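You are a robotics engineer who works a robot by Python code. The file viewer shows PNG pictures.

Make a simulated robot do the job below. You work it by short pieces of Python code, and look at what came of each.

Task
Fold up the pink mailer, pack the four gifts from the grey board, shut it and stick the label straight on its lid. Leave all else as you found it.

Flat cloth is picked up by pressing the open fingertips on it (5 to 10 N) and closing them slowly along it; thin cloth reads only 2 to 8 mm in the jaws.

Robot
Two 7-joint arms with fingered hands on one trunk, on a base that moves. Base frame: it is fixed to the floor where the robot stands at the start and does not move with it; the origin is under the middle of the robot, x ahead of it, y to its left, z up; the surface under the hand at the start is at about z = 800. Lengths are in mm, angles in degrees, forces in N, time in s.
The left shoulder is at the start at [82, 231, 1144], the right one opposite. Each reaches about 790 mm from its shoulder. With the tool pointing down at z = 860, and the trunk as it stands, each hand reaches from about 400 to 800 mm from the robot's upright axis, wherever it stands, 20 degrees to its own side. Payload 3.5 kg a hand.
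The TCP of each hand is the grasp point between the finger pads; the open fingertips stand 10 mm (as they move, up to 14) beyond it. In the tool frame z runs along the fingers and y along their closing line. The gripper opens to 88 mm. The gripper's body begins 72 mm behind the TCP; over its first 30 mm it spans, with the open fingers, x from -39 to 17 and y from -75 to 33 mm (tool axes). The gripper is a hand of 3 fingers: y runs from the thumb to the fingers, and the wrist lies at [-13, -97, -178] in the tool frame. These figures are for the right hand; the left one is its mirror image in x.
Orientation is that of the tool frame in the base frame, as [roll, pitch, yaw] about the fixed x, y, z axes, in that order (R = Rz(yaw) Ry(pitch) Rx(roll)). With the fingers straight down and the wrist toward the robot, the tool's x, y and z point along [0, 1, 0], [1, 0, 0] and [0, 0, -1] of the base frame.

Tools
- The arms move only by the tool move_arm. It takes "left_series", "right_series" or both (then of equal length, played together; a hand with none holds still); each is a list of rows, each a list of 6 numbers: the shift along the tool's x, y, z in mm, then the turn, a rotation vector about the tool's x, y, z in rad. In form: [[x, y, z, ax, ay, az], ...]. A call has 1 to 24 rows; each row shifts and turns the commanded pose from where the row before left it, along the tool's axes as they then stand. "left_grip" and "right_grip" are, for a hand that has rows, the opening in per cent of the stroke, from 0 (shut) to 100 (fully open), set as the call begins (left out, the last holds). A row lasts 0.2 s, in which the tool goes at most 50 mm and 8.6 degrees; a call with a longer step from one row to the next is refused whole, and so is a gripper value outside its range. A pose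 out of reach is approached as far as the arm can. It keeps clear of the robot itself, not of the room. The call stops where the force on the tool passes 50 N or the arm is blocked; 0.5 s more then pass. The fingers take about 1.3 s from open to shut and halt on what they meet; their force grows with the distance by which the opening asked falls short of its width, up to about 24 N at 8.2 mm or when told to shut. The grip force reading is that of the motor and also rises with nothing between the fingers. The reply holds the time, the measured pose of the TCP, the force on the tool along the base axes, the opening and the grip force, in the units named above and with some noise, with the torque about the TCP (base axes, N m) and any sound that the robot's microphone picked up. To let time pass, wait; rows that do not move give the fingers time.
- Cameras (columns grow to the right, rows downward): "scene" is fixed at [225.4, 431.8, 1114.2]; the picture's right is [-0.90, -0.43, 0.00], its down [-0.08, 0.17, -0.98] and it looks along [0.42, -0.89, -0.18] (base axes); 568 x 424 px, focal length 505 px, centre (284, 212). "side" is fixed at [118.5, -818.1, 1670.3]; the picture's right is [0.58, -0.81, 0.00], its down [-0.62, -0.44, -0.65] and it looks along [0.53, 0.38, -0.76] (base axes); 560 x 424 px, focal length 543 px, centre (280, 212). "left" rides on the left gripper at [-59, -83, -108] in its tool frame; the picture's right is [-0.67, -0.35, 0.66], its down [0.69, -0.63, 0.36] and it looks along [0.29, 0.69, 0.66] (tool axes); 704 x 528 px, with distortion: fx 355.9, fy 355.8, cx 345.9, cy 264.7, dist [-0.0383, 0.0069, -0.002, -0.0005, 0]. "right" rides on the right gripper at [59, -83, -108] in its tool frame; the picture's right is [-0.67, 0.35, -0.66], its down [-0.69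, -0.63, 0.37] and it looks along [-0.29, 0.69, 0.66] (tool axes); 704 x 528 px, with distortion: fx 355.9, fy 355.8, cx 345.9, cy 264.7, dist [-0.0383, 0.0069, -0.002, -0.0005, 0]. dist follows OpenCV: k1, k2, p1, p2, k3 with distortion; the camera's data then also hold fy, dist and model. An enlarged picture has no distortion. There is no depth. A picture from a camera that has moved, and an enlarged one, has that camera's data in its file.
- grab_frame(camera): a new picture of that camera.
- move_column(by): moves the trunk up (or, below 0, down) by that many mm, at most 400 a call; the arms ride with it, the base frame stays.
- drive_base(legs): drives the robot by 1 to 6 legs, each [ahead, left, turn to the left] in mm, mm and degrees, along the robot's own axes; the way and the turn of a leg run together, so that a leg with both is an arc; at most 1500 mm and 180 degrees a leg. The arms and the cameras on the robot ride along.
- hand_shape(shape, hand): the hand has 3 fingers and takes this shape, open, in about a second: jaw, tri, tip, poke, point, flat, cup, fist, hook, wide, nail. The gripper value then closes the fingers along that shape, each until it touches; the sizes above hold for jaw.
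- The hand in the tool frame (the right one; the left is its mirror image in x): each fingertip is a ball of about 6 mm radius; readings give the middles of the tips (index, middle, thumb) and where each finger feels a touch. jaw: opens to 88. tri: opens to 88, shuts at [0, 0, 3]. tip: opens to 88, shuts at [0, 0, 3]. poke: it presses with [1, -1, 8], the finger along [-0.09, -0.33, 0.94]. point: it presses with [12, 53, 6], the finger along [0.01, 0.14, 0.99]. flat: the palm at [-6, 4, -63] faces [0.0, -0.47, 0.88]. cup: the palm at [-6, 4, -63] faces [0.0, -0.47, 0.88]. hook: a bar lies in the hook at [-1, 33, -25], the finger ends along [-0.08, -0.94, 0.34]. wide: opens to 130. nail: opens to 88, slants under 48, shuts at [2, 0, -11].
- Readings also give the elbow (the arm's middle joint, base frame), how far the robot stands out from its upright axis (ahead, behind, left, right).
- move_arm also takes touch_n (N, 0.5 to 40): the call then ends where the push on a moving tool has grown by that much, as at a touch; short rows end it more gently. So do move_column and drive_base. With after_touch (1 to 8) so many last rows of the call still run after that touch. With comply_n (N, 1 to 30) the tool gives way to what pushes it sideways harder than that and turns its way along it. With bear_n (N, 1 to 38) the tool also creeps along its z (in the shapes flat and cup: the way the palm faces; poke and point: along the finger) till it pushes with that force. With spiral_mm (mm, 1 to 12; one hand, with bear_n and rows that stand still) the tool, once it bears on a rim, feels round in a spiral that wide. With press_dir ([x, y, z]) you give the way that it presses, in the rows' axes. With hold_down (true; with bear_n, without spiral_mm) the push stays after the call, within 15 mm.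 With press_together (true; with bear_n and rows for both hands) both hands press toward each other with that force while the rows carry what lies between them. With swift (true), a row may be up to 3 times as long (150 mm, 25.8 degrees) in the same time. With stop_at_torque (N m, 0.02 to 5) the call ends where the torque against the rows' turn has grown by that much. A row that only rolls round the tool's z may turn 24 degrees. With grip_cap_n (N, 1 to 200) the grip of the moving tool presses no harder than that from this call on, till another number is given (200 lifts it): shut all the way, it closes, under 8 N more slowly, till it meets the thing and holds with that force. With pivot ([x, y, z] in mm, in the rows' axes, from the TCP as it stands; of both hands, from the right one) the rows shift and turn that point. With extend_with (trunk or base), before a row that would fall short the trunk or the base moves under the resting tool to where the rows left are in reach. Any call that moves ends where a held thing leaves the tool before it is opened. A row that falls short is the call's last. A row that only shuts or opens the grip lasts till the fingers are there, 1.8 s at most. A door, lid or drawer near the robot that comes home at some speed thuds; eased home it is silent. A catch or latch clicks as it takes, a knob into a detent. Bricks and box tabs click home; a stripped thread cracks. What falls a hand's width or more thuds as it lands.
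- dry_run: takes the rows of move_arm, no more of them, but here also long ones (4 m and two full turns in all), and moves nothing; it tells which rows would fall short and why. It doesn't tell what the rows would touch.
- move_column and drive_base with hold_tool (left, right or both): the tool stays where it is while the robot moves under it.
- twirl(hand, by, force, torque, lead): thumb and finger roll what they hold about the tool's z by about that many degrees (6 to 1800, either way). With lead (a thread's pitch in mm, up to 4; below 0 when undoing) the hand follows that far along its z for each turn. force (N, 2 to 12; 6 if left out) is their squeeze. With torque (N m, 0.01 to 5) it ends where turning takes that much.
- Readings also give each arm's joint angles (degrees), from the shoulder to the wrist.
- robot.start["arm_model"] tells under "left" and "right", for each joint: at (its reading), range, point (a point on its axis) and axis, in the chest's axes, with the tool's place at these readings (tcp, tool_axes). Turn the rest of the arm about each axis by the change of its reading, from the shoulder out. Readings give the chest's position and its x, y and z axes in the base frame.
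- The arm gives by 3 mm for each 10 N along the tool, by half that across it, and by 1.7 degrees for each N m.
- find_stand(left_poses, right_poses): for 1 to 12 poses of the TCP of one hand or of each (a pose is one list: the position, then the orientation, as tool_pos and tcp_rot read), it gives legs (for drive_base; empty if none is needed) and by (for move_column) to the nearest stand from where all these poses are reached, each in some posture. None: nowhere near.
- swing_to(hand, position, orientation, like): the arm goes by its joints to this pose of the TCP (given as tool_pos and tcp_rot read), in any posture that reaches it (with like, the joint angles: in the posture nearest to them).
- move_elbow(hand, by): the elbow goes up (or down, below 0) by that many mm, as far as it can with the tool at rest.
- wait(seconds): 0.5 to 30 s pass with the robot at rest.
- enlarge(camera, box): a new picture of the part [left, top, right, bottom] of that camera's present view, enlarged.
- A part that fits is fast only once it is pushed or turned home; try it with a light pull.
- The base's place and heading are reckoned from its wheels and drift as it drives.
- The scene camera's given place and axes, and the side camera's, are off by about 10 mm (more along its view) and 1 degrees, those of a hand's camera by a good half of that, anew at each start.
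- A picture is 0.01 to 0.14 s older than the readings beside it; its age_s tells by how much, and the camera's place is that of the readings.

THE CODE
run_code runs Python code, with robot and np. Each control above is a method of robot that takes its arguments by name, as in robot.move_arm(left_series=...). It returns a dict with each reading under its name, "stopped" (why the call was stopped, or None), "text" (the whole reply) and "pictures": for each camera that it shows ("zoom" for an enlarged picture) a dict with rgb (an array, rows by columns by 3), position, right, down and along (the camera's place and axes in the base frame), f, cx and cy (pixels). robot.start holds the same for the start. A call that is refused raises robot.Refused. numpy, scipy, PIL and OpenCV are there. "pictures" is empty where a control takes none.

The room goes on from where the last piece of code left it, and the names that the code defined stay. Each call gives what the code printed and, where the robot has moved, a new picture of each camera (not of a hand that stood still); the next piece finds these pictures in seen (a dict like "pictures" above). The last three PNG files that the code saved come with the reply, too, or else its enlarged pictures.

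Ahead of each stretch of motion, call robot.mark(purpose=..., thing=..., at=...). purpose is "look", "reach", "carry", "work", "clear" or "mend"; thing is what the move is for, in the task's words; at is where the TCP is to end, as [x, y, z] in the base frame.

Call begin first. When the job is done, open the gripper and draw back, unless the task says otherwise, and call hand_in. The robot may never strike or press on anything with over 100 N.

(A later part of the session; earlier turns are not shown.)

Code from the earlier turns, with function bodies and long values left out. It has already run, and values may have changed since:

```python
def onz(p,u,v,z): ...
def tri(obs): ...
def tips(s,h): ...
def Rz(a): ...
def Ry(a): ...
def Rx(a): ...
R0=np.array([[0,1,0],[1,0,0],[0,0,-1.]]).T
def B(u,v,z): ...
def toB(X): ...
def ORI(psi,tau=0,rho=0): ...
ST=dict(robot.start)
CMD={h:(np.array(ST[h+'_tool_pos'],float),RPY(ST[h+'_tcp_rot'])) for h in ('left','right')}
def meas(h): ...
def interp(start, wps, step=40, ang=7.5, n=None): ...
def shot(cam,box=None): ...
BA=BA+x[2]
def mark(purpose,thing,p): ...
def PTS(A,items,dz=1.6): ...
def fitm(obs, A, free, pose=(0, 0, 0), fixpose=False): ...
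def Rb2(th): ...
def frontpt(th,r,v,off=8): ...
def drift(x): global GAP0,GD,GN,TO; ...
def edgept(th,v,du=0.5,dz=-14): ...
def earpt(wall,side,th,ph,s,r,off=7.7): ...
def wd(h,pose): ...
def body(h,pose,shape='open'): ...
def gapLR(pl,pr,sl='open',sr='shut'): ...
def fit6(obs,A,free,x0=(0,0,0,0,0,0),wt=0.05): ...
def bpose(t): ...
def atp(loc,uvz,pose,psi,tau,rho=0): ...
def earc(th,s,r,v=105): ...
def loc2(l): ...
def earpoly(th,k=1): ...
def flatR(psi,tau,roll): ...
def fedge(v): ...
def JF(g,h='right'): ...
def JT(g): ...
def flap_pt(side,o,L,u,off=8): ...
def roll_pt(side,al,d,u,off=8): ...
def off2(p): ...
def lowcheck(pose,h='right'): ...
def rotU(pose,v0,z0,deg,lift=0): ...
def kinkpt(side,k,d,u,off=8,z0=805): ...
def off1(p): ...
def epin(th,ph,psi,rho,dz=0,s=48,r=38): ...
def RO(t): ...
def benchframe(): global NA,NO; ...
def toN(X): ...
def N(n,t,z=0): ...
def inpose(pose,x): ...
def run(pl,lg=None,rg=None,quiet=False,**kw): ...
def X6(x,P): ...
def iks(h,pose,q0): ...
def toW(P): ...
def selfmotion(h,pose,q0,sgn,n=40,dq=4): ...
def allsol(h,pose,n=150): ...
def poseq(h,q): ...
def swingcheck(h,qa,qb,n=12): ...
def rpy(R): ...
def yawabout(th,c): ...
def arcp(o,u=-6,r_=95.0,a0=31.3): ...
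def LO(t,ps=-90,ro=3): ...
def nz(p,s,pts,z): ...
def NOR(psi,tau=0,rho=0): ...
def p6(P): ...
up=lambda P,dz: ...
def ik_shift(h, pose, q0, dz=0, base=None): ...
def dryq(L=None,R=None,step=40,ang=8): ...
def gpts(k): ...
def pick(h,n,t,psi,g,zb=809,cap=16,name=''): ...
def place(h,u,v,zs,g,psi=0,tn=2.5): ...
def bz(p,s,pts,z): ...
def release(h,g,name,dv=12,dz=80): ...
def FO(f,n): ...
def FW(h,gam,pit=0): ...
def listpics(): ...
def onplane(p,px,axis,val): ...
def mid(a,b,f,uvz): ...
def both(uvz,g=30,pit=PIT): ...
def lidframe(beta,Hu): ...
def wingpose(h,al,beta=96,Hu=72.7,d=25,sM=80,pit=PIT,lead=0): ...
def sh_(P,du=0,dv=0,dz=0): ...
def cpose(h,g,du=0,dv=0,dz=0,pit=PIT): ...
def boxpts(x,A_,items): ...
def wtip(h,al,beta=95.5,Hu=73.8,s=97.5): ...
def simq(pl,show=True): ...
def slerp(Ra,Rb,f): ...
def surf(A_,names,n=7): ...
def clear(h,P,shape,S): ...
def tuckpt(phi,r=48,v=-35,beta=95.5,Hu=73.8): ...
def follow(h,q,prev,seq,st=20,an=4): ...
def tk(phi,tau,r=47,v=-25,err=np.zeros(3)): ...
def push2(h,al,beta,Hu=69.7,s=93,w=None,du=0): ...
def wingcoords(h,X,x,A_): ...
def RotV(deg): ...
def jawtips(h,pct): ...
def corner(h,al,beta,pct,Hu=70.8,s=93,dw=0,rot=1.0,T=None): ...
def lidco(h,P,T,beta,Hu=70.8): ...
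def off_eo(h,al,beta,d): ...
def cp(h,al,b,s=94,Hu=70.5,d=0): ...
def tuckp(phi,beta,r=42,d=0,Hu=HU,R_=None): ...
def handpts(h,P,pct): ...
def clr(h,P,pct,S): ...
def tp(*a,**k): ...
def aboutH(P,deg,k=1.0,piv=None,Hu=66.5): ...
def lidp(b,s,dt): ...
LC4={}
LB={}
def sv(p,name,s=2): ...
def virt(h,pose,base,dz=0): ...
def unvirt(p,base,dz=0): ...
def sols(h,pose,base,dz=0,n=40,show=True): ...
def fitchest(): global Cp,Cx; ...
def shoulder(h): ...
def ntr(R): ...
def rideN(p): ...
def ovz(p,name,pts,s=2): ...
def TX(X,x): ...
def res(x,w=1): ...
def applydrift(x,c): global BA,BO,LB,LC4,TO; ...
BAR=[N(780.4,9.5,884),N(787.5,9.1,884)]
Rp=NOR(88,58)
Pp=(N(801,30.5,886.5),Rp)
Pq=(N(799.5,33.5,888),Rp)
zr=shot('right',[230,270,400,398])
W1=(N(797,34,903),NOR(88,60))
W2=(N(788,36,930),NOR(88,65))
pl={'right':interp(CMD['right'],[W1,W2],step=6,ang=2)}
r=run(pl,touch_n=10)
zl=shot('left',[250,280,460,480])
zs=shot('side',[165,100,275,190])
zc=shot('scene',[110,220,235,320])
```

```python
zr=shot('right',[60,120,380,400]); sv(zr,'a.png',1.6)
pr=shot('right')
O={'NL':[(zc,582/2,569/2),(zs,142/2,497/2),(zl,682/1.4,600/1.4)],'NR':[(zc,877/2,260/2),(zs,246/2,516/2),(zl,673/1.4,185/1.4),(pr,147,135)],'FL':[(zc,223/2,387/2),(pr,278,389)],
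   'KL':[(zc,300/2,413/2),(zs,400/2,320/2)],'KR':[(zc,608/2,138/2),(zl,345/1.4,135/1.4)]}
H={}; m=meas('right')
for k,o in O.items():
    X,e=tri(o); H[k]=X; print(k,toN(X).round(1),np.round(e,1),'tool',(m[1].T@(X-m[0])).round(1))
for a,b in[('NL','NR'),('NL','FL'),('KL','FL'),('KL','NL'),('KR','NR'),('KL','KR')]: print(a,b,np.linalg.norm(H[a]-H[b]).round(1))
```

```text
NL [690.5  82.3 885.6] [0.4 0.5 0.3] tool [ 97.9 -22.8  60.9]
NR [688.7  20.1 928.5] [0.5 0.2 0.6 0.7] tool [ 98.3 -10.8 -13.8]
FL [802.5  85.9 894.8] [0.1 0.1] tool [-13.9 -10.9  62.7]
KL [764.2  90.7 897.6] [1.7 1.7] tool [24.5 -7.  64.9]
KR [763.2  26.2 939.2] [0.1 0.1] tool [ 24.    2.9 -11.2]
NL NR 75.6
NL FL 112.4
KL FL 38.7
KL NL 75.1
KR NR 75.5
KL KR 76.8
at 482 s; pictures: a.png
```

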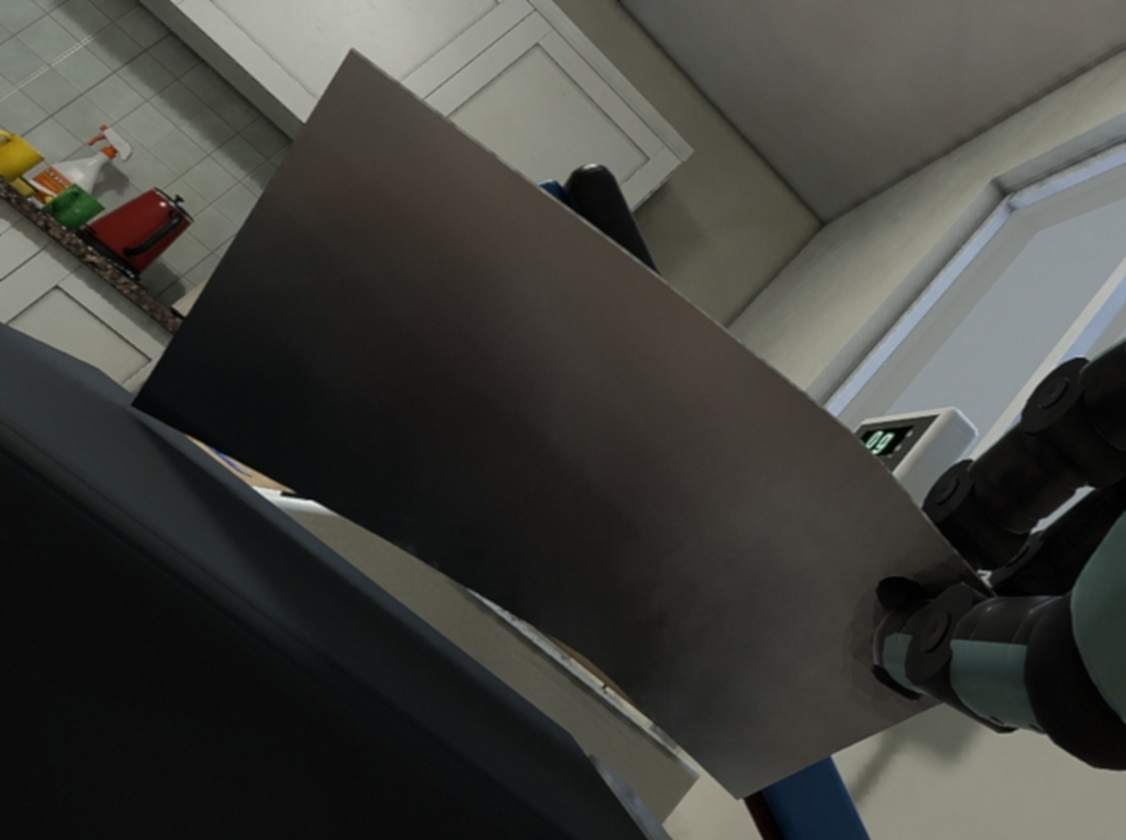

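```python
def lidz(u,v): return 869.5+0.040*u+0.005*v
def LR(psi,tau,rho=0,sl=2.3): return Rz(BA)@Ry(-sl)@Rz(psi)@Ry(-tau)@Rx(rho)@R0
Hov=(B(42,-40,945),LR(90,65))
Rw=[(N(785,30,955),NOR(88,66)),(N(745,-90,965),NOR(87.5,66)),(N(660,-300,962),NOR(87,65.5)),Hov]
RL=ORI(-66,-8)
Lpre=(B(20,95,960),RL)
Lwp=[(N(660,40,1012),NOR(-42,4,-4)),(N(650,-100,1005),NOR(-56,-3)),Lpre]
pr_=interp(CMD['right'],Rw[:1],step=13)+interp(Rw[0],Rw[1:],n=15)
pl_=interp(CMD['left'],Lwp[:1],n=4)+interp(Lwp[0],Lwp[1:],n=13)
pl={'right':pr_,'left':pl_}
simq(pl); run(pl,dry=True)
for k in range(0,17,2):
    P=pl['right'][k]; lab=np.array([P[0]+P[1]@np.array(a) for a in[(98,-25,61),(98,-12,-14),(-14,-11,63),(24,-7,65)]]); a_,ra=handpts('left',pl['left'][k],62); b_,rb=handpts('right',P,0)
    print(k,toN(lab[0]).round(0),(np.linalg.norm(a_[:,None]-lab[None],axis=2)-ra[:,None]).min().round(0),(np.linalg.norm(a_[:,None]-b_[None],axis=2)-ra[:,None]-rb[None]).min().round(0))
```

```text
right 0 [ 69.  10. -52.  48. -29.  54.  54.] 0.1 elbowN [ 576. -353.  976.]
right 3 [ 62.  24. -51.  70. -27.  47.  61.] 0.0 elbowN [ 565. -434.  963.]
right 6 [ 53.  39. -48.  88. -26.  47.  63.] 0.2 elbowN [ 529. -521.  960.]
right 9 [ 43.  53. -43.  98. -24.  53.  61.] 0.2 elbowN [ 475. -590.  971.]
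right 12 [ 31.  65. -35. 103. -22.  65.  54.] 0.3 elbowN [ 417. -640.  996.]
right 15 [ 18.  74. -28. 100. -23.  82.  42.] 0.3 elbowN [ 364. -669. 1027.]
right 16 [ 14.  77. -26.  98. -24.  88.  37.] 0.3 elbowN [ 350. -675. 1037.]
left 0 [ 47.  78. -18. 132. 107. -79.  46.] 0.2 elbowN [ 440.  364. 1090.]
left 3 [ 49.  77. -19. 132. 108. -81.  46.] 0.1 elbowN [ 447.  360. 1091.]
left 6 [ 66.  64. -35. 131. 106. -91.  55.] 0.0 elbowN [ 524.  307. 1085.]
left 9 [ 78.  50. -46. 125. 104. -97.  60.] 0.0 elbowN [ 579.  236. 1088.]
left 12 [ 83.  36. -53. 119. 100. -98.  63.] 0.0 elbowN [ 607.  166. 1082.]
left 15 [ 86.  23. -58. 110.  97. -98.  62.] 0.0 elbowN [ 616.   92. 1075.]
left 16 [ 87.  18. -59. 106.  97. -98.  60.] 0.0 elbowN [ 615.   67. 1073.]
17 every row is in reach
left fingertips at the last pose, as now bent (base frame): [[470.0, -497.0, 951.0], [484.0, -497.0, 951.0], [475.0, -431.0, 962.0]]
right fingertips at the last pose, as now bent (base frame): [[438.0, -594.0, 948.0], [451.0, -600.0, 948.0], [441.0, -600.0, 942.0]]
0 [690.  82. 894.] 66.0 79.0
2 [679.  49. 910.] 60.0 75.0
4 [659. -11. 915.] 77.0 74.0
6 [637. -71. 917.] 72.0 65.0
8 [ 613. -130.  916.] 65.0 58.0
10 [ 589. -189.  915.] 57.0 59.0
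12 [ 565. -248.  914.] 49.0 61.0
14 [ 543. -306.  903.] 52.0 68.0
16 [ 521. -364.  893.] 57.0 76.0
at 482 s; pictures: scene, side
```

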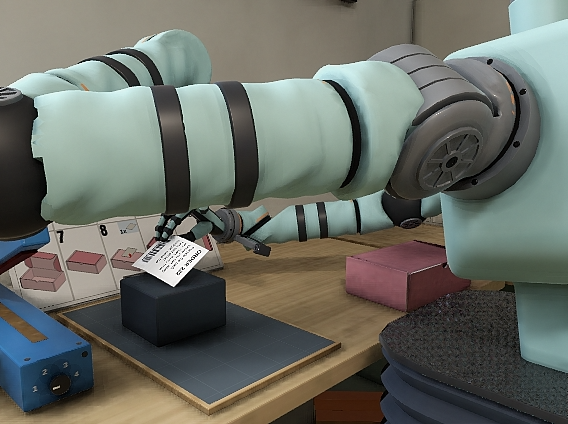

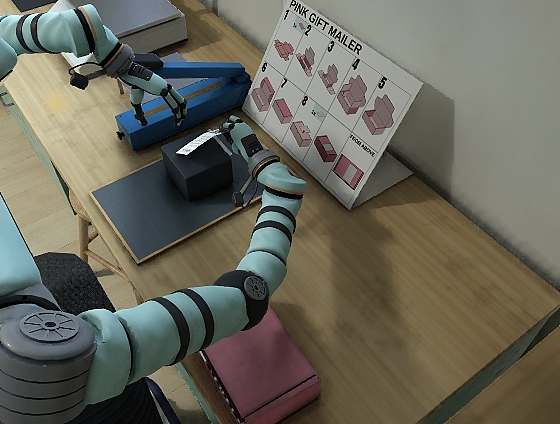

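```python
mark('carry','label',Hov[0])
W=(N(780,15,965),NOR(88,66))
r=run({'right':interp(CMD['right'],[(N(786,33,950),NOR(88,66)),W],step=14)})
zc=shot('scene',[120,195,260,305]); sv(zc,'a.png',2)
zr=shot('right',[40,110,380,420]); sv(zr,'b.png',1.6)
zl=shot('left',[230,230,480,460]); sv(zl,'c.png',1.6)
```

```text
t 483.0 stopped: None
right B [175.2 399.6 966.5] cmdErr [-2.3 -2.1  1.5] 0.3 F [ 0.  -0.5  0.8] w 0.0 ff 12.1 q [67, 17, -52, 62, -27, 48, 61]
   tips [[169.3, 402.9, 968.3], [183.9, 403.9, 968.1], [174.4, 399.3, 960.9]] elbow [  2. -18. 976.]
  >> right_touch: [[7.0, -0.1, 3.4], [-8.1, -1.1, 3.5], [0.3, -1.1, 2.1]]
  >> right joints allow a turn about the tool's z of: [150.0, -40.0]
  >> stops so far: 1, the hardest at 56 N
at 483 s; pictures: scene, right, side, a.png, b.png, c.png
```

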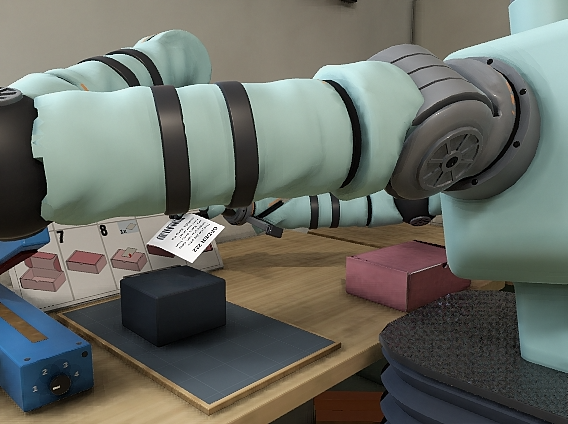

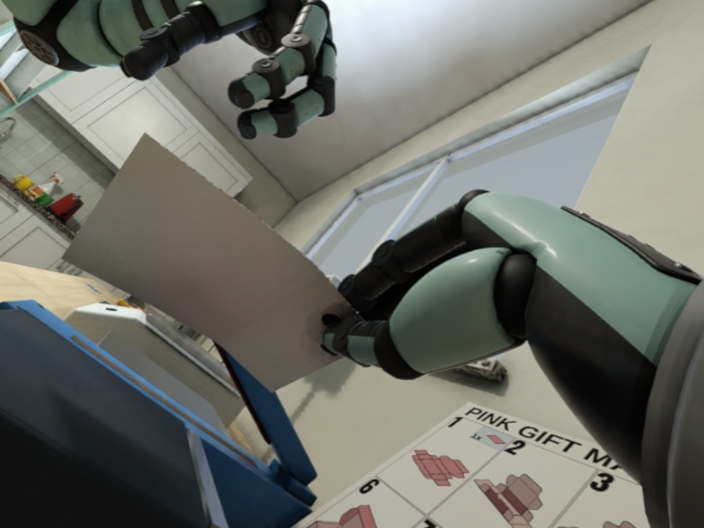

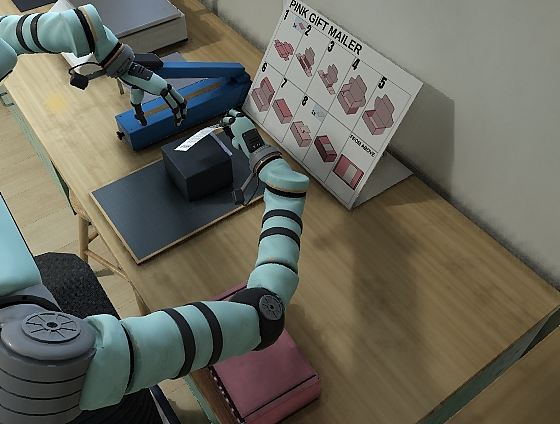

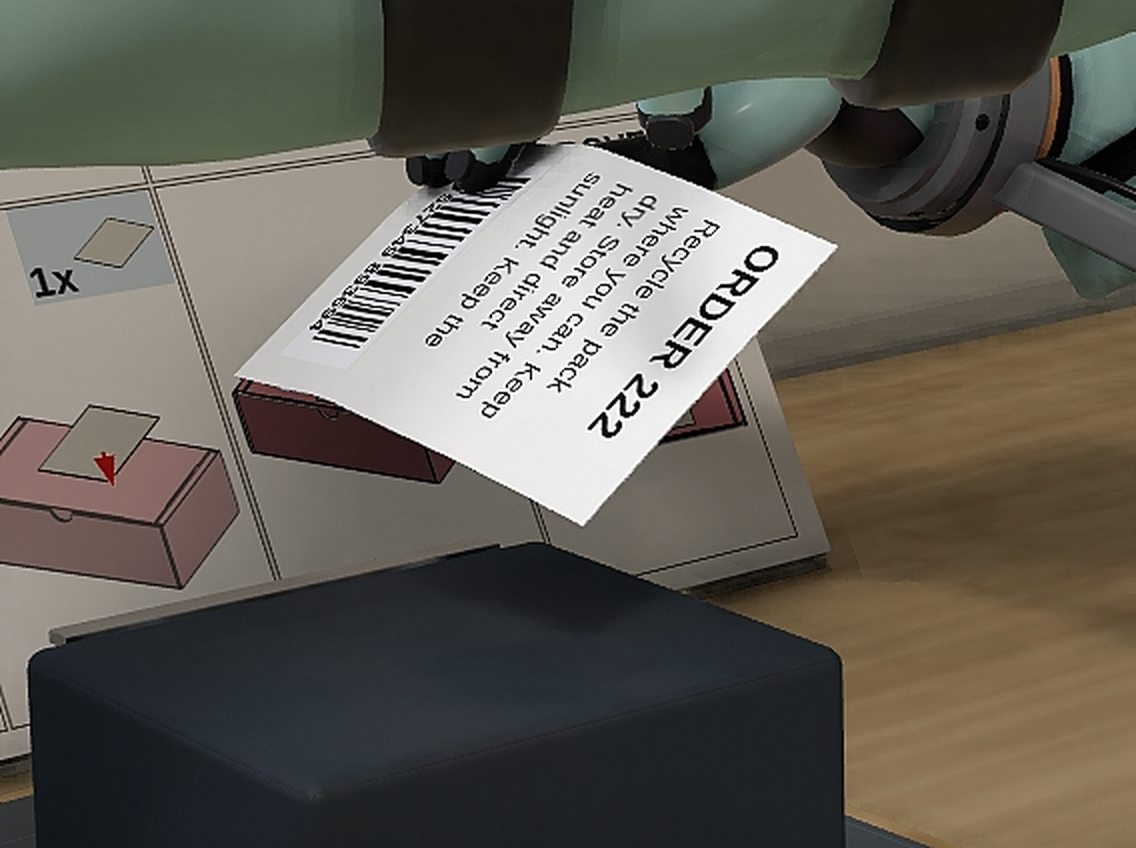

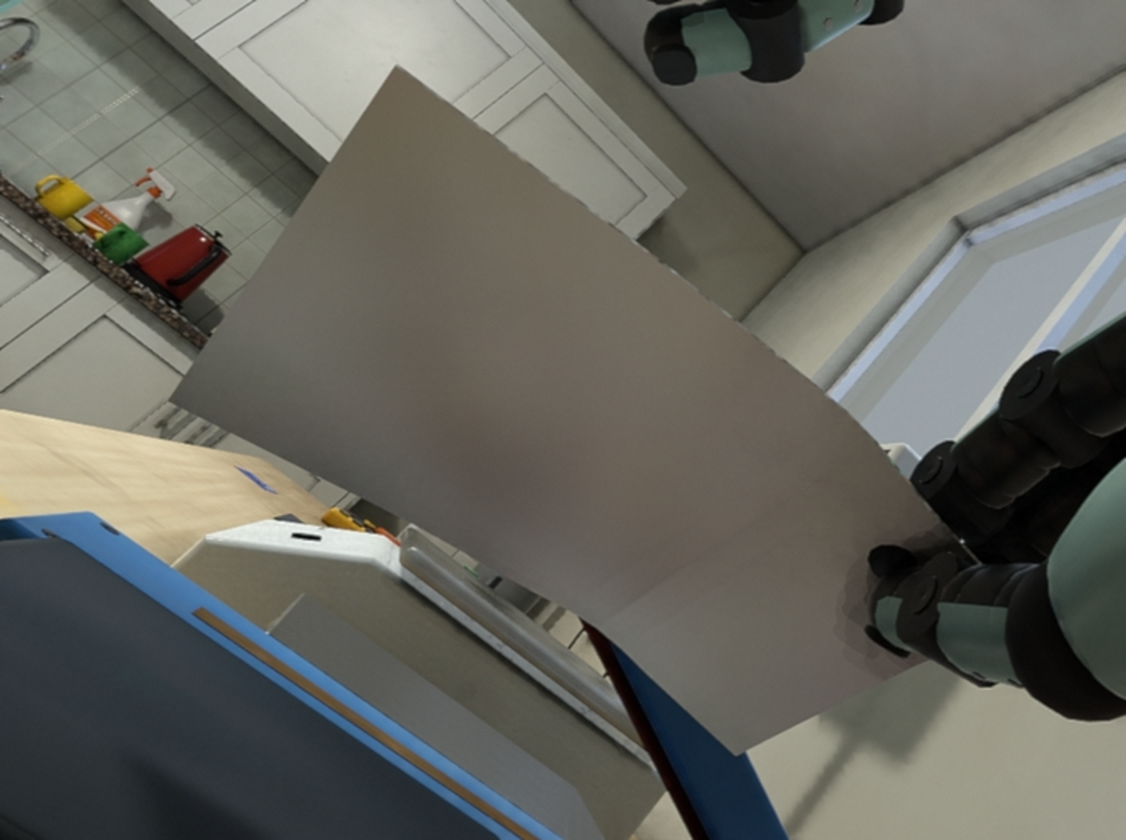

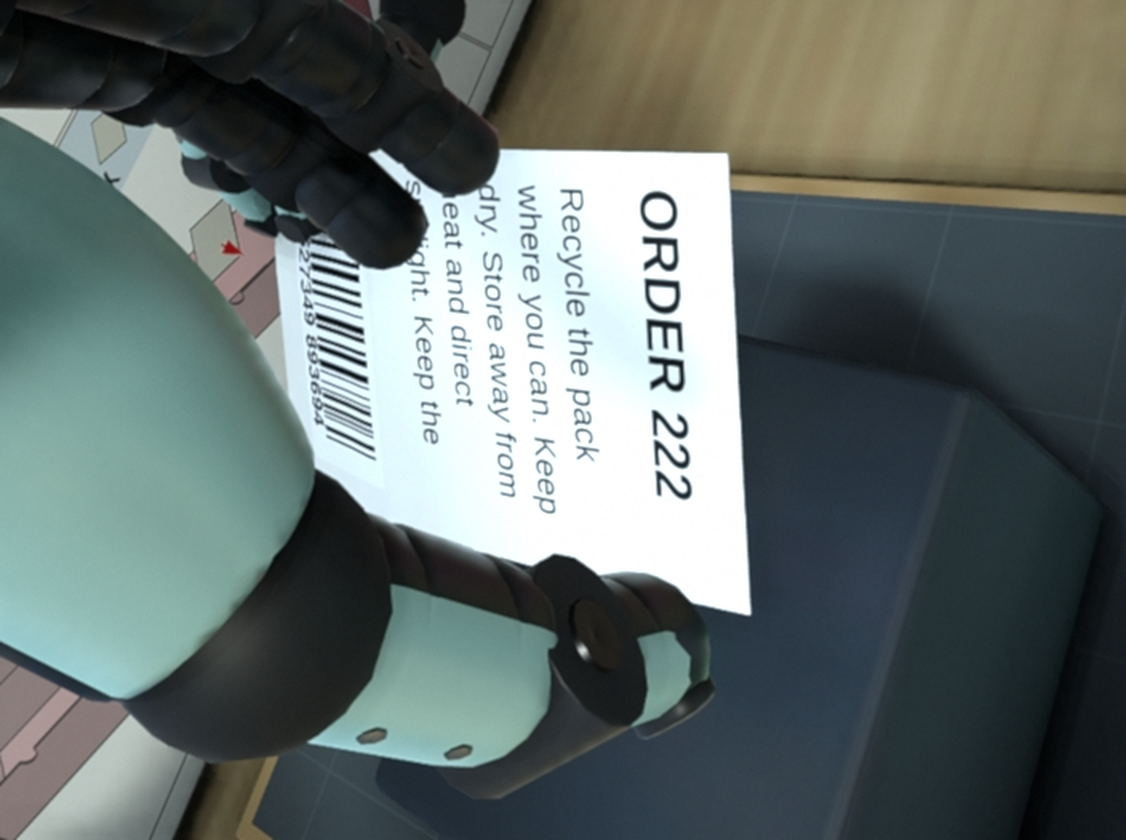

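```python
O={'NL':[(zc,584/2,526/2),(zr,169/1.6,401/1.6),(zl,751/1.6,615/1.6)],'NR':[(zc,838/2,246/2),(zr,397/1.6,65/1.6),(zl,728/1.6,153/1.6)],'FL':[(zc,234/2,376/2),(zr,739/1.6,755/1.6)],
   'KL':[(zc,325/2,397/2),(zr,600/1.6,630/1.6)],'KR':[(zc,592/2,144/2),(zr,815/1.6,383/1.6)]}
HT={}; m=meas('right')
for k,o in O.items():
    X,e=tri(o); HT[k]=m[1].T@(X-m[0]); print(k,toN(X).round(1),np.round(e,1),'tool',HT[k].round(1))
Hov=(B(42,-40,942),LR(90,66))
print({k:toB(Hov[0]+Hov[1]@v).round(1) for k,v in HT.items()})
pr_=interp(CMD['right'],[(N(745,-90,968),NOR(87.5,66)),(N(660,-300,962),NOR(87,66)),Hov],n=14)
pl_=interp(CMD['left'],[(N(660,30,1012),NOR(-43,4,-4))],n=2)+interp((N(660,30,1012),NOR(-43,4,-4)),Lwp[1:],n=13)
pl={'right':pr_,'left':pl_}
r=run(pl,dry=True)
if 'every row' in r['text']:
    mark('carry','label',Hov[0]); r=run(pl)
    print(toN(ST['right_elbow']).round(0),toN(ST['left_elbow']).round(0))
```

```text
NL [678.8  57.9 918.3] [0.6 0.9 0.8] tool [100.  -27.8  57.6]
NR [678.   -2.8 963.3] [0.5 0.7 0.8] tool [ 99.  -11.2 -16.1]
FL [790.5  65.1 928.9] [0.1 0.1] tool [-11.4 -13.1  63.1]
KL [753.   67.  931.2] [0.2 0.2] tool [ 26.2 -10.9  62.9]
KR [740.2  10.9 976.8] [0.1 0.1] tool [37.3  7.8 -7.2]
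{'NL': array([-55.9,   1.3, 889.2]), 'NR': array([-56.8, -59.3, 934.3]), 'FL': array([ 54.9,  12.3, 904.9]), 'KL': array([ 17.2,  13. , 905.4]), 'KR': array([  4.3, -43.4, 950.6])}
15 every row is in reach
left fingertips at the last pose, as now bent (base frame): [[470.0, -497.0, 951.0], [484.0, -497.0, 951.0], [475.0, -431.0, 962.0]]
right fingertips at the last pose, as now bent (base frame): [[437.0, -594.0, 945.0], [451.0, -600.0, 945.0], [440.0, -600.0, 938.0]]
t 487.1 stopped: None
right B [ 41.4 -44.1 940.9] cmdErr [-0.6 -4.1 -1.1] 0.9 F [-0.1  0.6  0.5] w 0.0 ff 11.6 q [13, 76, -25, 98, -24, 90, 37]
   tips [[33.9, -41.3, 942.0], [50.2, -40.1, 942.8], [40.9, -44.4, 935.3]] elbow [-203. -319. 1034.]
left B [ 19.6  93.5 959.3] cmdErr [-0.4 -1.5 -0.7] 0.1 F [ 0.2 -0.6 -1.2] w 54.2 ff 0.1 q [87, 18, -59, 107, 96, -98, 60]
   tips [[28.5, 62.6, 951.5], [41.1, 67.6, 951.8], [6.5, 124.2, 961.8]] elbow [   8.  444. 1076.]
  >> right_touch: [[6.5, -0.9, 2.0], [-8.6, -1.4, 3.1], [1.3, -0.9, 2.4]]
  >> left joints allow a turn about the tool's z of: [90.0, -80.0]
  >> right joints allow a turn about the tool's z of: [130.0, -270.0]
  >> stops so far: 1, the hardest at 56 N
[ 348. -677. 1034.] [ 614.   70. 1076.]
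at 487 s; pictures: scene, right, left, side
```

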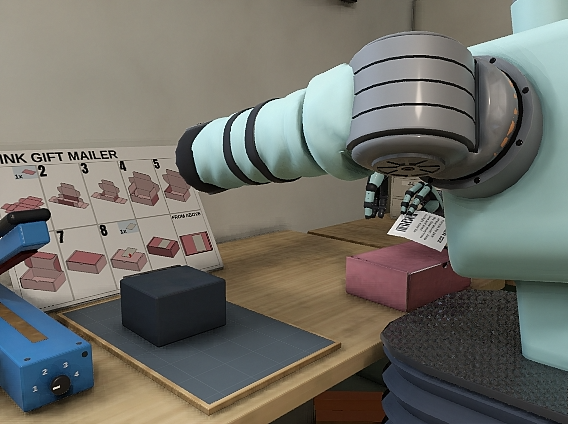

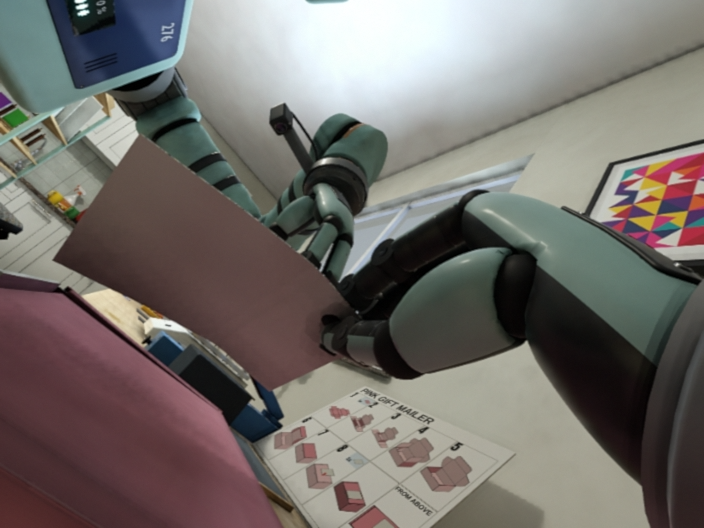

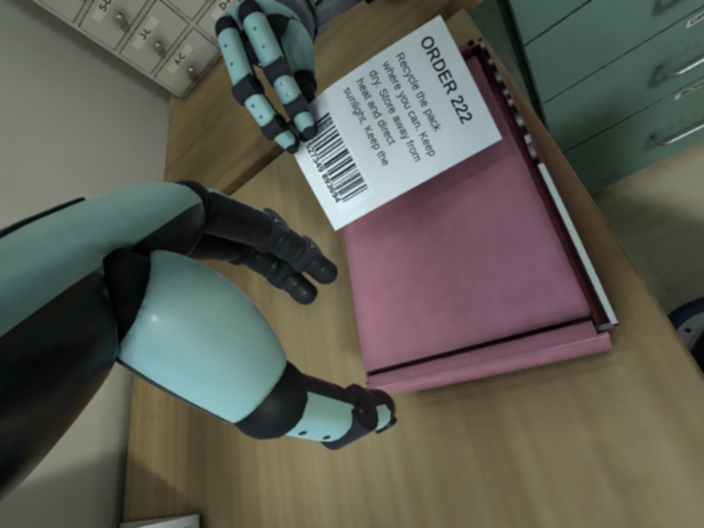

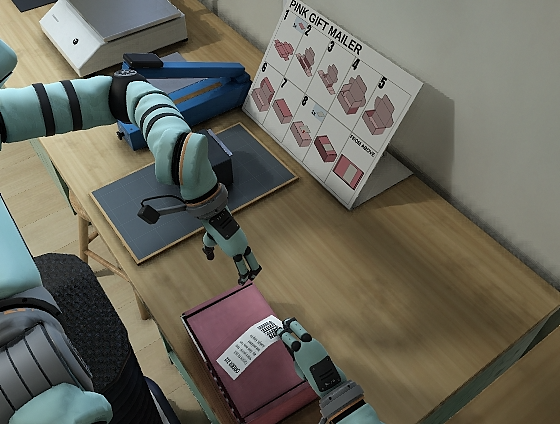

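```python
def sideshot():
    return shot('side',[170,275,340,424])
zs=sideshot(); print(ovz(zs,'a.png',list(LC4.values()),2))
zl=shot('left',[270,0,640,410]); print(ovz(zl,'b.png',list(LC4.values()),1.8))
zr=shot('right',[30,110,380,420]); print(ovz(zr,'c.png',list(LC4.values()),1.6))
```

```text
[[173.0, 248.0], [547.0, 50.0], [902.0, 561.0], [493.0, 810.0]]
[[996.0, 736.0], [476.0, 853.0], [399.0, 342.0], [724.0, 139.0]]
[[189.0, 493.0], [611.0, 800.0], [916.0, 1414.0], [-821.0, 421.0]]
at 487 s; pictures: a.png, b.png, c.png
```

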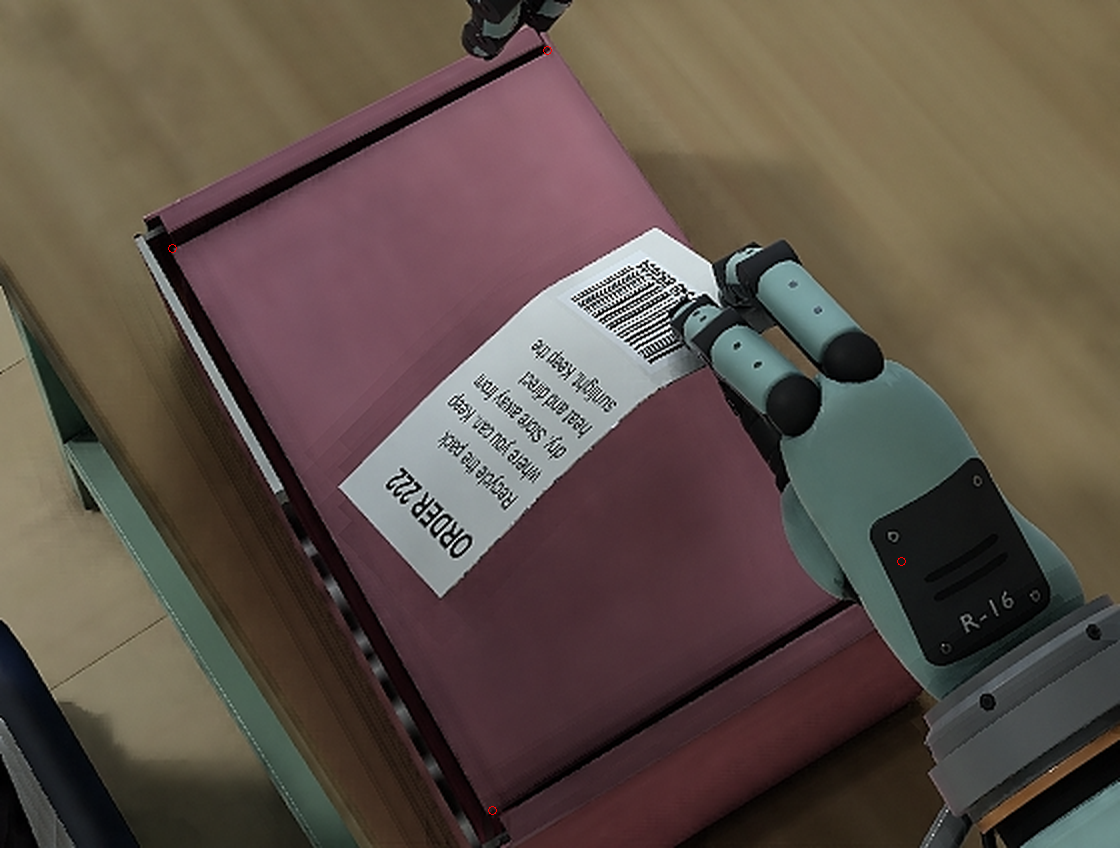

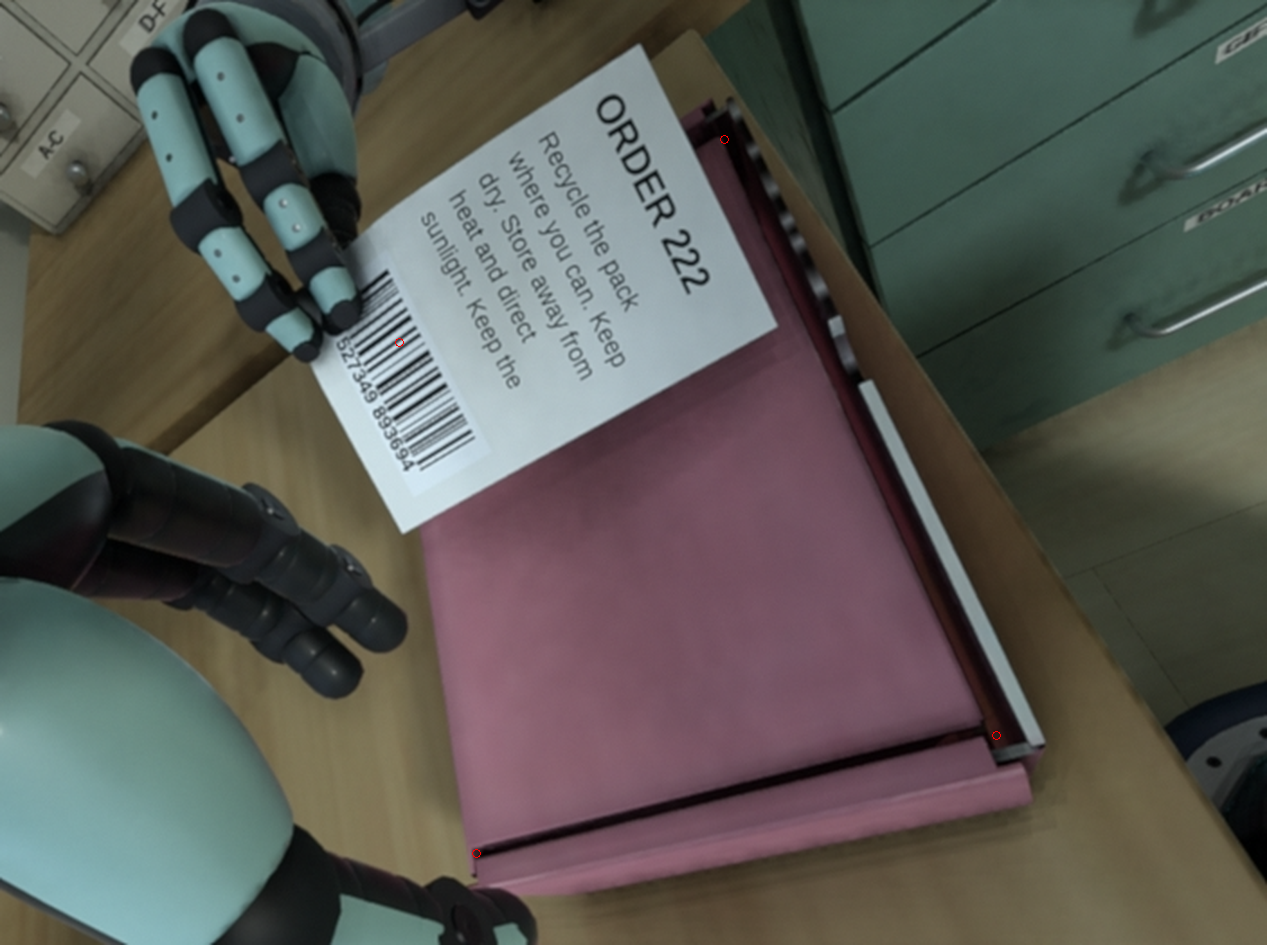

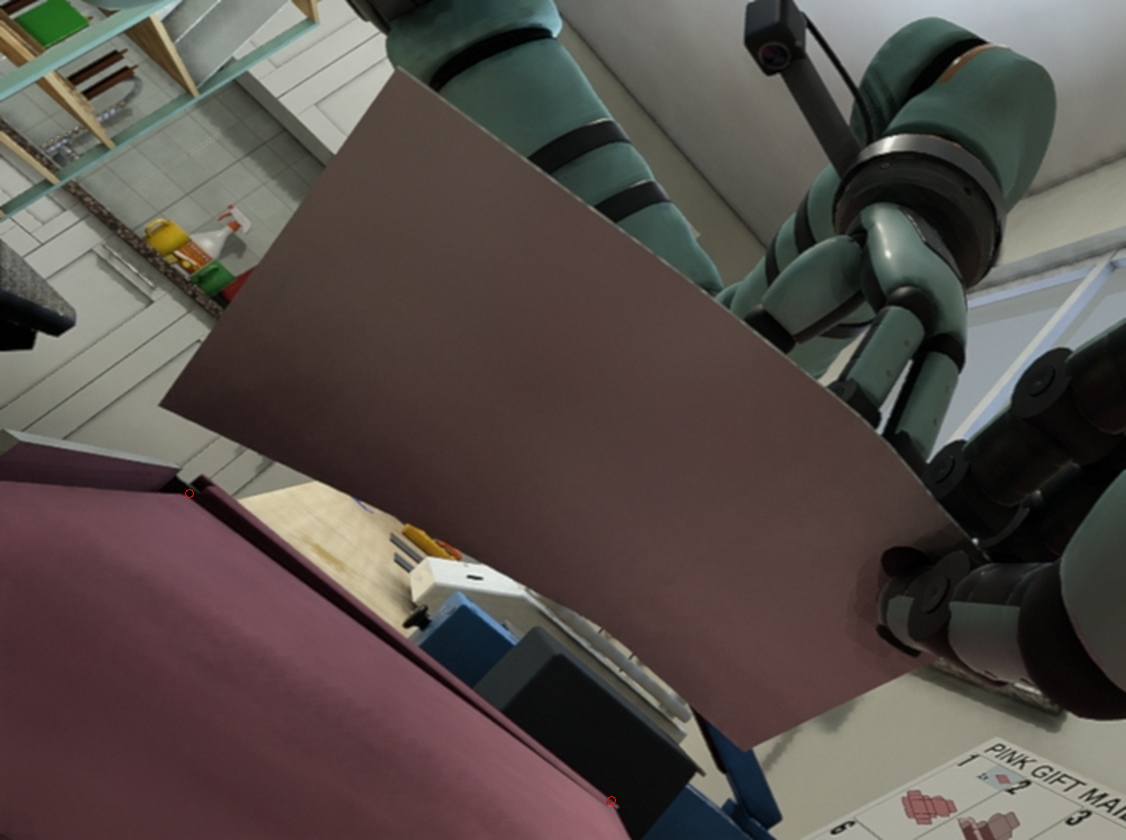

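```python
O={'NL':[(zs,339/2,487/2),(zl,777/1.8,326/1.8),(zr,160/1.6,405/1.6)],'NR':[(zs,441/2,597/2),(zl,639/1.8,44/1.8),(zr,396/1.6,66/1.6)],'FL':[(zs,656/2,227/2),(zl,403/1.8,533/1.8),(zr,744/1.6,751/1.6)]}
m=meas('right')
for k,o in O.items():
    X,e=tri(o); HT[k]=m[1].T@(X-m[0]); print(k,toB(X).round(1),np.round(e,1),'tool',HT[k].round(1), 'pairs',[toB(tri([o[i],o[j]])[0]).round(1).tolist() for i,j in((0,2),(1,2))])
O2={'FL':[(zs,175/2,249/2),(zl,982/1.8,724/1.8),(zr,188/1.6,494/1.6)],'BL':[(zs,547/2,51/2),(zl,473/1.8,849/1.8),(zr,612/1.6,803/1.6)],'FR':[(zs,494/2,812/2),(zl,719/1.8,137/1.8)]}
for k,o in O2.items():
    X,e=tri(o); print('lid',k,toB(X).round(1),np.round(e,1),toB(LC4[k]).round(1),[toB(onz(*a,LC4[k][2])).round(1).tolist() for a in o[:2]])
print(np.linalg.norm(HT['NL']-HT['NR']),np.linalg.norm(HT['NL']-HT['FL']))
print(toB(m[0]),ntr(m[1]),BA-NA)
```

```text
NL [-58.5  -5.9 887.6] [1.3 1.3 0.6] tool [101.  -29.8  56.5] pairs [[-59.1, -4.7, 886.8], [-57.7, -7.3, 887.1]]
NR [-56.6 -66.4 932.3] [0.9 1.3 0.5] tool [ 98.5 -13.6 -17. ] pairs [[-57.4, -66.1, 932.2], [-55.6, -69.3, 931.0]]
FL [ 51.4   9.6 904. ] [0.8 0.6 0.7] tool [ -9.5 -12.2  64.1] pairs [[51.6, 10.5, 903.4], [51.8, 8.7, 903.6]]
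lid FL [-63.3  95.6 868. ] [1.1 1.1 0.7] [-64.   97.6 867.4] [[-63.6, 97.1, 867.4], [-62.5, 94.7, 867.4]]
lid BL [ 63.4  96.  872.8] [0.7 0.6 0.5] [ 63.2  96.9 872.7] [[63.0, 96.7, 872.7], [64.0, 95.5, 872.7]]
lid FR [-63.1 -97.7 867.6] [0.6 0.6] [-63.6 -96.8 866.5] [[-63.6, -97.3, 866.5], [-62.6, -99.0, 866.5]]
75.28607094704374 112.1491137222973
[ 41.4 -44.1 940.9] [90.6 65.9 -4.4] -4.144124595414429
at 487 s; pictures: none, as the robot has not moved
```

```python
Lid=Rz(BA)@Ry(-2.25)@Rx(0.15)   # columns: u', v', normal
def unit(a): return np.asarray(a,float)/np.linalg.norm(a)
def labelR(HT,tilt):
    e=unit(HT['FL']-HT['NL']); a=HT['NL']-HT['NR']; print('skew',np.degrees(np.arcsin(unit(a)@e)).round(2)); a=unit(a-e*(a@e))
    T=np.c_[e,a,np.cross(e,a)]
    return Lid@Rx(-tilt)@T.T
def lidp(u,v,h=0): return B(0,0,870.2)+Lid@np.array([u,v,h],float)
def tolid(X): return (np.asarray(X)-B(0,0,870.2))@Lid
R1=labelR(HT,38); print(ntr(R1))
P1=(lidp(56.2,16,8)-R1@HT['FL'],R1); print(tolid(P1[0]).round(1),{k:tolid(P1[0]+P1[1]@v).round(1) for k,v in HT.items()})
RL=Lid@Rz(-80)@Ry(8)@R0
FT=np.array(ST['left_fingertips']); fm=(FT[0]+FT[1])/2; print(FT)
L1=(lidp(30,22,48)-RL@fm,RL); print(ntr(RL),[tolid(L1[0]+RL@a).round(1) for a in FT])
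pl={'right':interp(CMD['right'],[P1],n=6),'left':interp(CMD['left'],[L1],n=6)}
simq(pl); run(pl,dry=True)
a_,ra=handpts('right',P1,0); print(np.c_[tolid(a_),ra].round(0))
```

```text
skew 0.01
[69.8 63.9  9.6]
[ 44.4 -35.   48. ] {'NL': array([-55.9,  16. ,   8. ]), 'NR': array([-56. , -43.3,  54.4]), 'FL': array([56.2, 16. ,  8. ]), 'KL': array([21.2, 20.1, 13.6]), 'KR': array([  8.3, -33.4,  62.3])}
[[ -4.4  32.6   3.4]
 [  9.1  33.1   3. ]
 [  0.5 -33.5   2.1]]
[-83.8  -7.8   2.3] [array([23.3, 21.1, 47.8]), array([36.7, 22.9, 48.2]), array([16.8, 86.2, 58.3])]
right 0 [ 13.  76. -25.  98. -23.  87.  37.] 0.2 elbowN [ 347. -673. 1030.]
right 1 [ 12.  76. -25.  98. -22.  86.  38.] 0.2 elbowN [ 344. -674. 1030.]
right 2 [ 11.  76. -25.  99. -21.  84.  39.] 0.2 elbowN [ 341. -674. 1030.]
right 3 [ 10.  76. -25.  99. -20.  82.  39.] 0.2 elbowN [ 338. -675. 1030.]
right 4 [  9.  76. -25. 100. -19.  80.  40.] 0.2 elbowN [ 335. -675. 1030.]
right 5 [  8.  76. -25. 101. -17.  78.  40.] 0.2 elbowN [ 333. -675. 1030.]
left 0 [ 87.  17. -59. 104.  96. -97.  57.] 0.0 elbowN [ 614.   61. 1068.]
left 1 [ 86.  15. -59. 103.  95. -96.  54.] 0.3 elbowN [ 612.   55. 1063.]
left 2 [ 86.  14. -59. 101.  94. -96.  50.] 0.0 elbowN [ 610.   48. 1058.]
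left 3 [ 85.  12. -59.  99.  94. -95.  47.] 0.0 elbowN [ 608.   42. 1053.]
left 4 [ 85.  11. -59.  98.  93. -94.  44.] 0.0 elbowN [ 606.   35. 1049.]
left 5 [ 84.   9. -60.  96.  93. -93.  40.] 0.0 elbowN [ 603.   29. 1045.]
6 every row is in reach
left fingertips at the last pose, as now bent (base frame): [[445.0, -533.0, 918.0], [459.0, -537.0, 919.0], [466.0, -470.0, 928.0]]
right fingertips at the last pose, as now bent (base frame): [[439.0, -589.0, 924.0], [453.0, -597.0, 922.0], [442.0, -595.0, 916.0]]
[[  41.  -29.   52.    6.]
 [  55.  -30.   51.    6.]
 [  44.  -36.   41.    6.]
 [  40.  -59.   39.    9.]
 [  37.  -86.   39.   13.]
 [  33. -112.   36.   18.]
 [  46.  -42.   71.   12.]
 [  46.  -58.   88.   13.]
 [  44.  -81.   95.   18.]
 [ -34. -159.   28.   28.]
 [  30. -237.   38.   50.]
 [  35. -171.   53.   38.]]
at 487 s; pictures: scene, side
```

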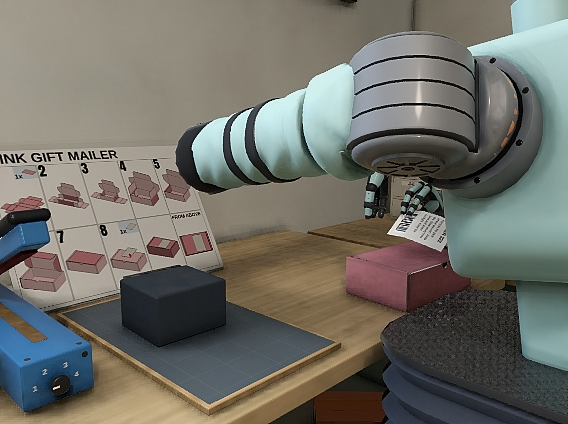

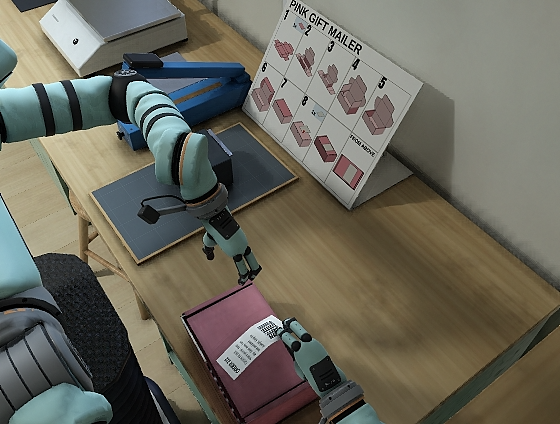

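```python
P1=(lidp(56.2,17,9.5)-R1@HT['FL'],R1)
mark('carry','label',P1[0])
pl={'right':interp(CMD['right'],[P1],n=5),'left':interp(CMD['left'],[L1],n=5)}
pl['right']+=[P1]
r=run(pl)
m=meas('right'); print({k:tolid(m[0]+m[1]@v).round(1) for k,v in HT.items() if k in('NL','NR','FL')})
pp=[m[0]+m[1]@HT[k] for k in('NL','NR','FL')]
zs=sideshot(); print(ovz(zs,'a.png',pp+list(LC4.values()),2))
zl=shot('left',[270,60,680,470]); print(ovz(zl,'b.png',pp+list(LC4.values()),1.8))
zr=shot('right',[30,110,380,420]); print(ovz(zr,'c.png',pp+list(LC4.values()),1.6))
```

```text
t 488.8 stopped: None
right B [ 44.7 -36.  921.1] cmdErr [ 2.2 -1.8 -0.2] 0.5 F [-0.5  0.8  0. ] w 0.0 ff 11.3 q [8, 76, -25, 101, -17, 77, 41]
   tips [[37.8, -32.2, 922.9], [54.1, -33.1, 922.0], [43.5, -36.3, 915.6]] elbow [-218. -320. 1032.]
left B [ 19.9  53.  925.4] cmdErr [ 0.  -0.  -1.5] 0.3 F [ 0.3  0.3 -0.4] w 54.2 ff 0.0 q [84, 10, -60, 97, 93, -93, 40]
   tips [[21.2, 20.9, 917.5], [34.6, 22.7, 918.3], [14.7, 86.1, 927.9]] elbow [  -2.  406. 1046.]
  >> right_touch: [[6.9, -1.4, 2.6], [-9.2, -0.8, 3.3], [0.8, -1.2, 2.2]]
  >> left joints allow a turn about the tool's z of: [90.0, -90.0]
  >> right joints allow a turn about the tool's z of: [200.0, -270.0]
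  >> stops so far: 1, the hardest at 56 N
{'NL': array([-54. ,  14.5,   9. ]), 'NR': array([-53.7, -44.9,  55.3]), 'FL': array([58.1, 15.3,  9.2])}
[[327.0, 439.0], [410.0, 541.0], [668.0, 243.0], [173.0, 248.0], [547.0, 50.0], [902.0, 561.0], [493.0, 810.0]]
[[755.0, 311.0], [531.0, 21.0], [373.0, 587.0], [1119.0, 656.0], [489.0, 930.0], [291.0, 324.0], [587.0, 47.0]]
[[166.0, 410.0], [401.0, 81.0], [743.0, 750.0], [154.0, 414.0], [634.0, 696.0], [1129.0, 1244.0], [-796.0, 476.0]]
at 489 s; pictures: scene, right, left, side, a.png, b.png, c.png
```

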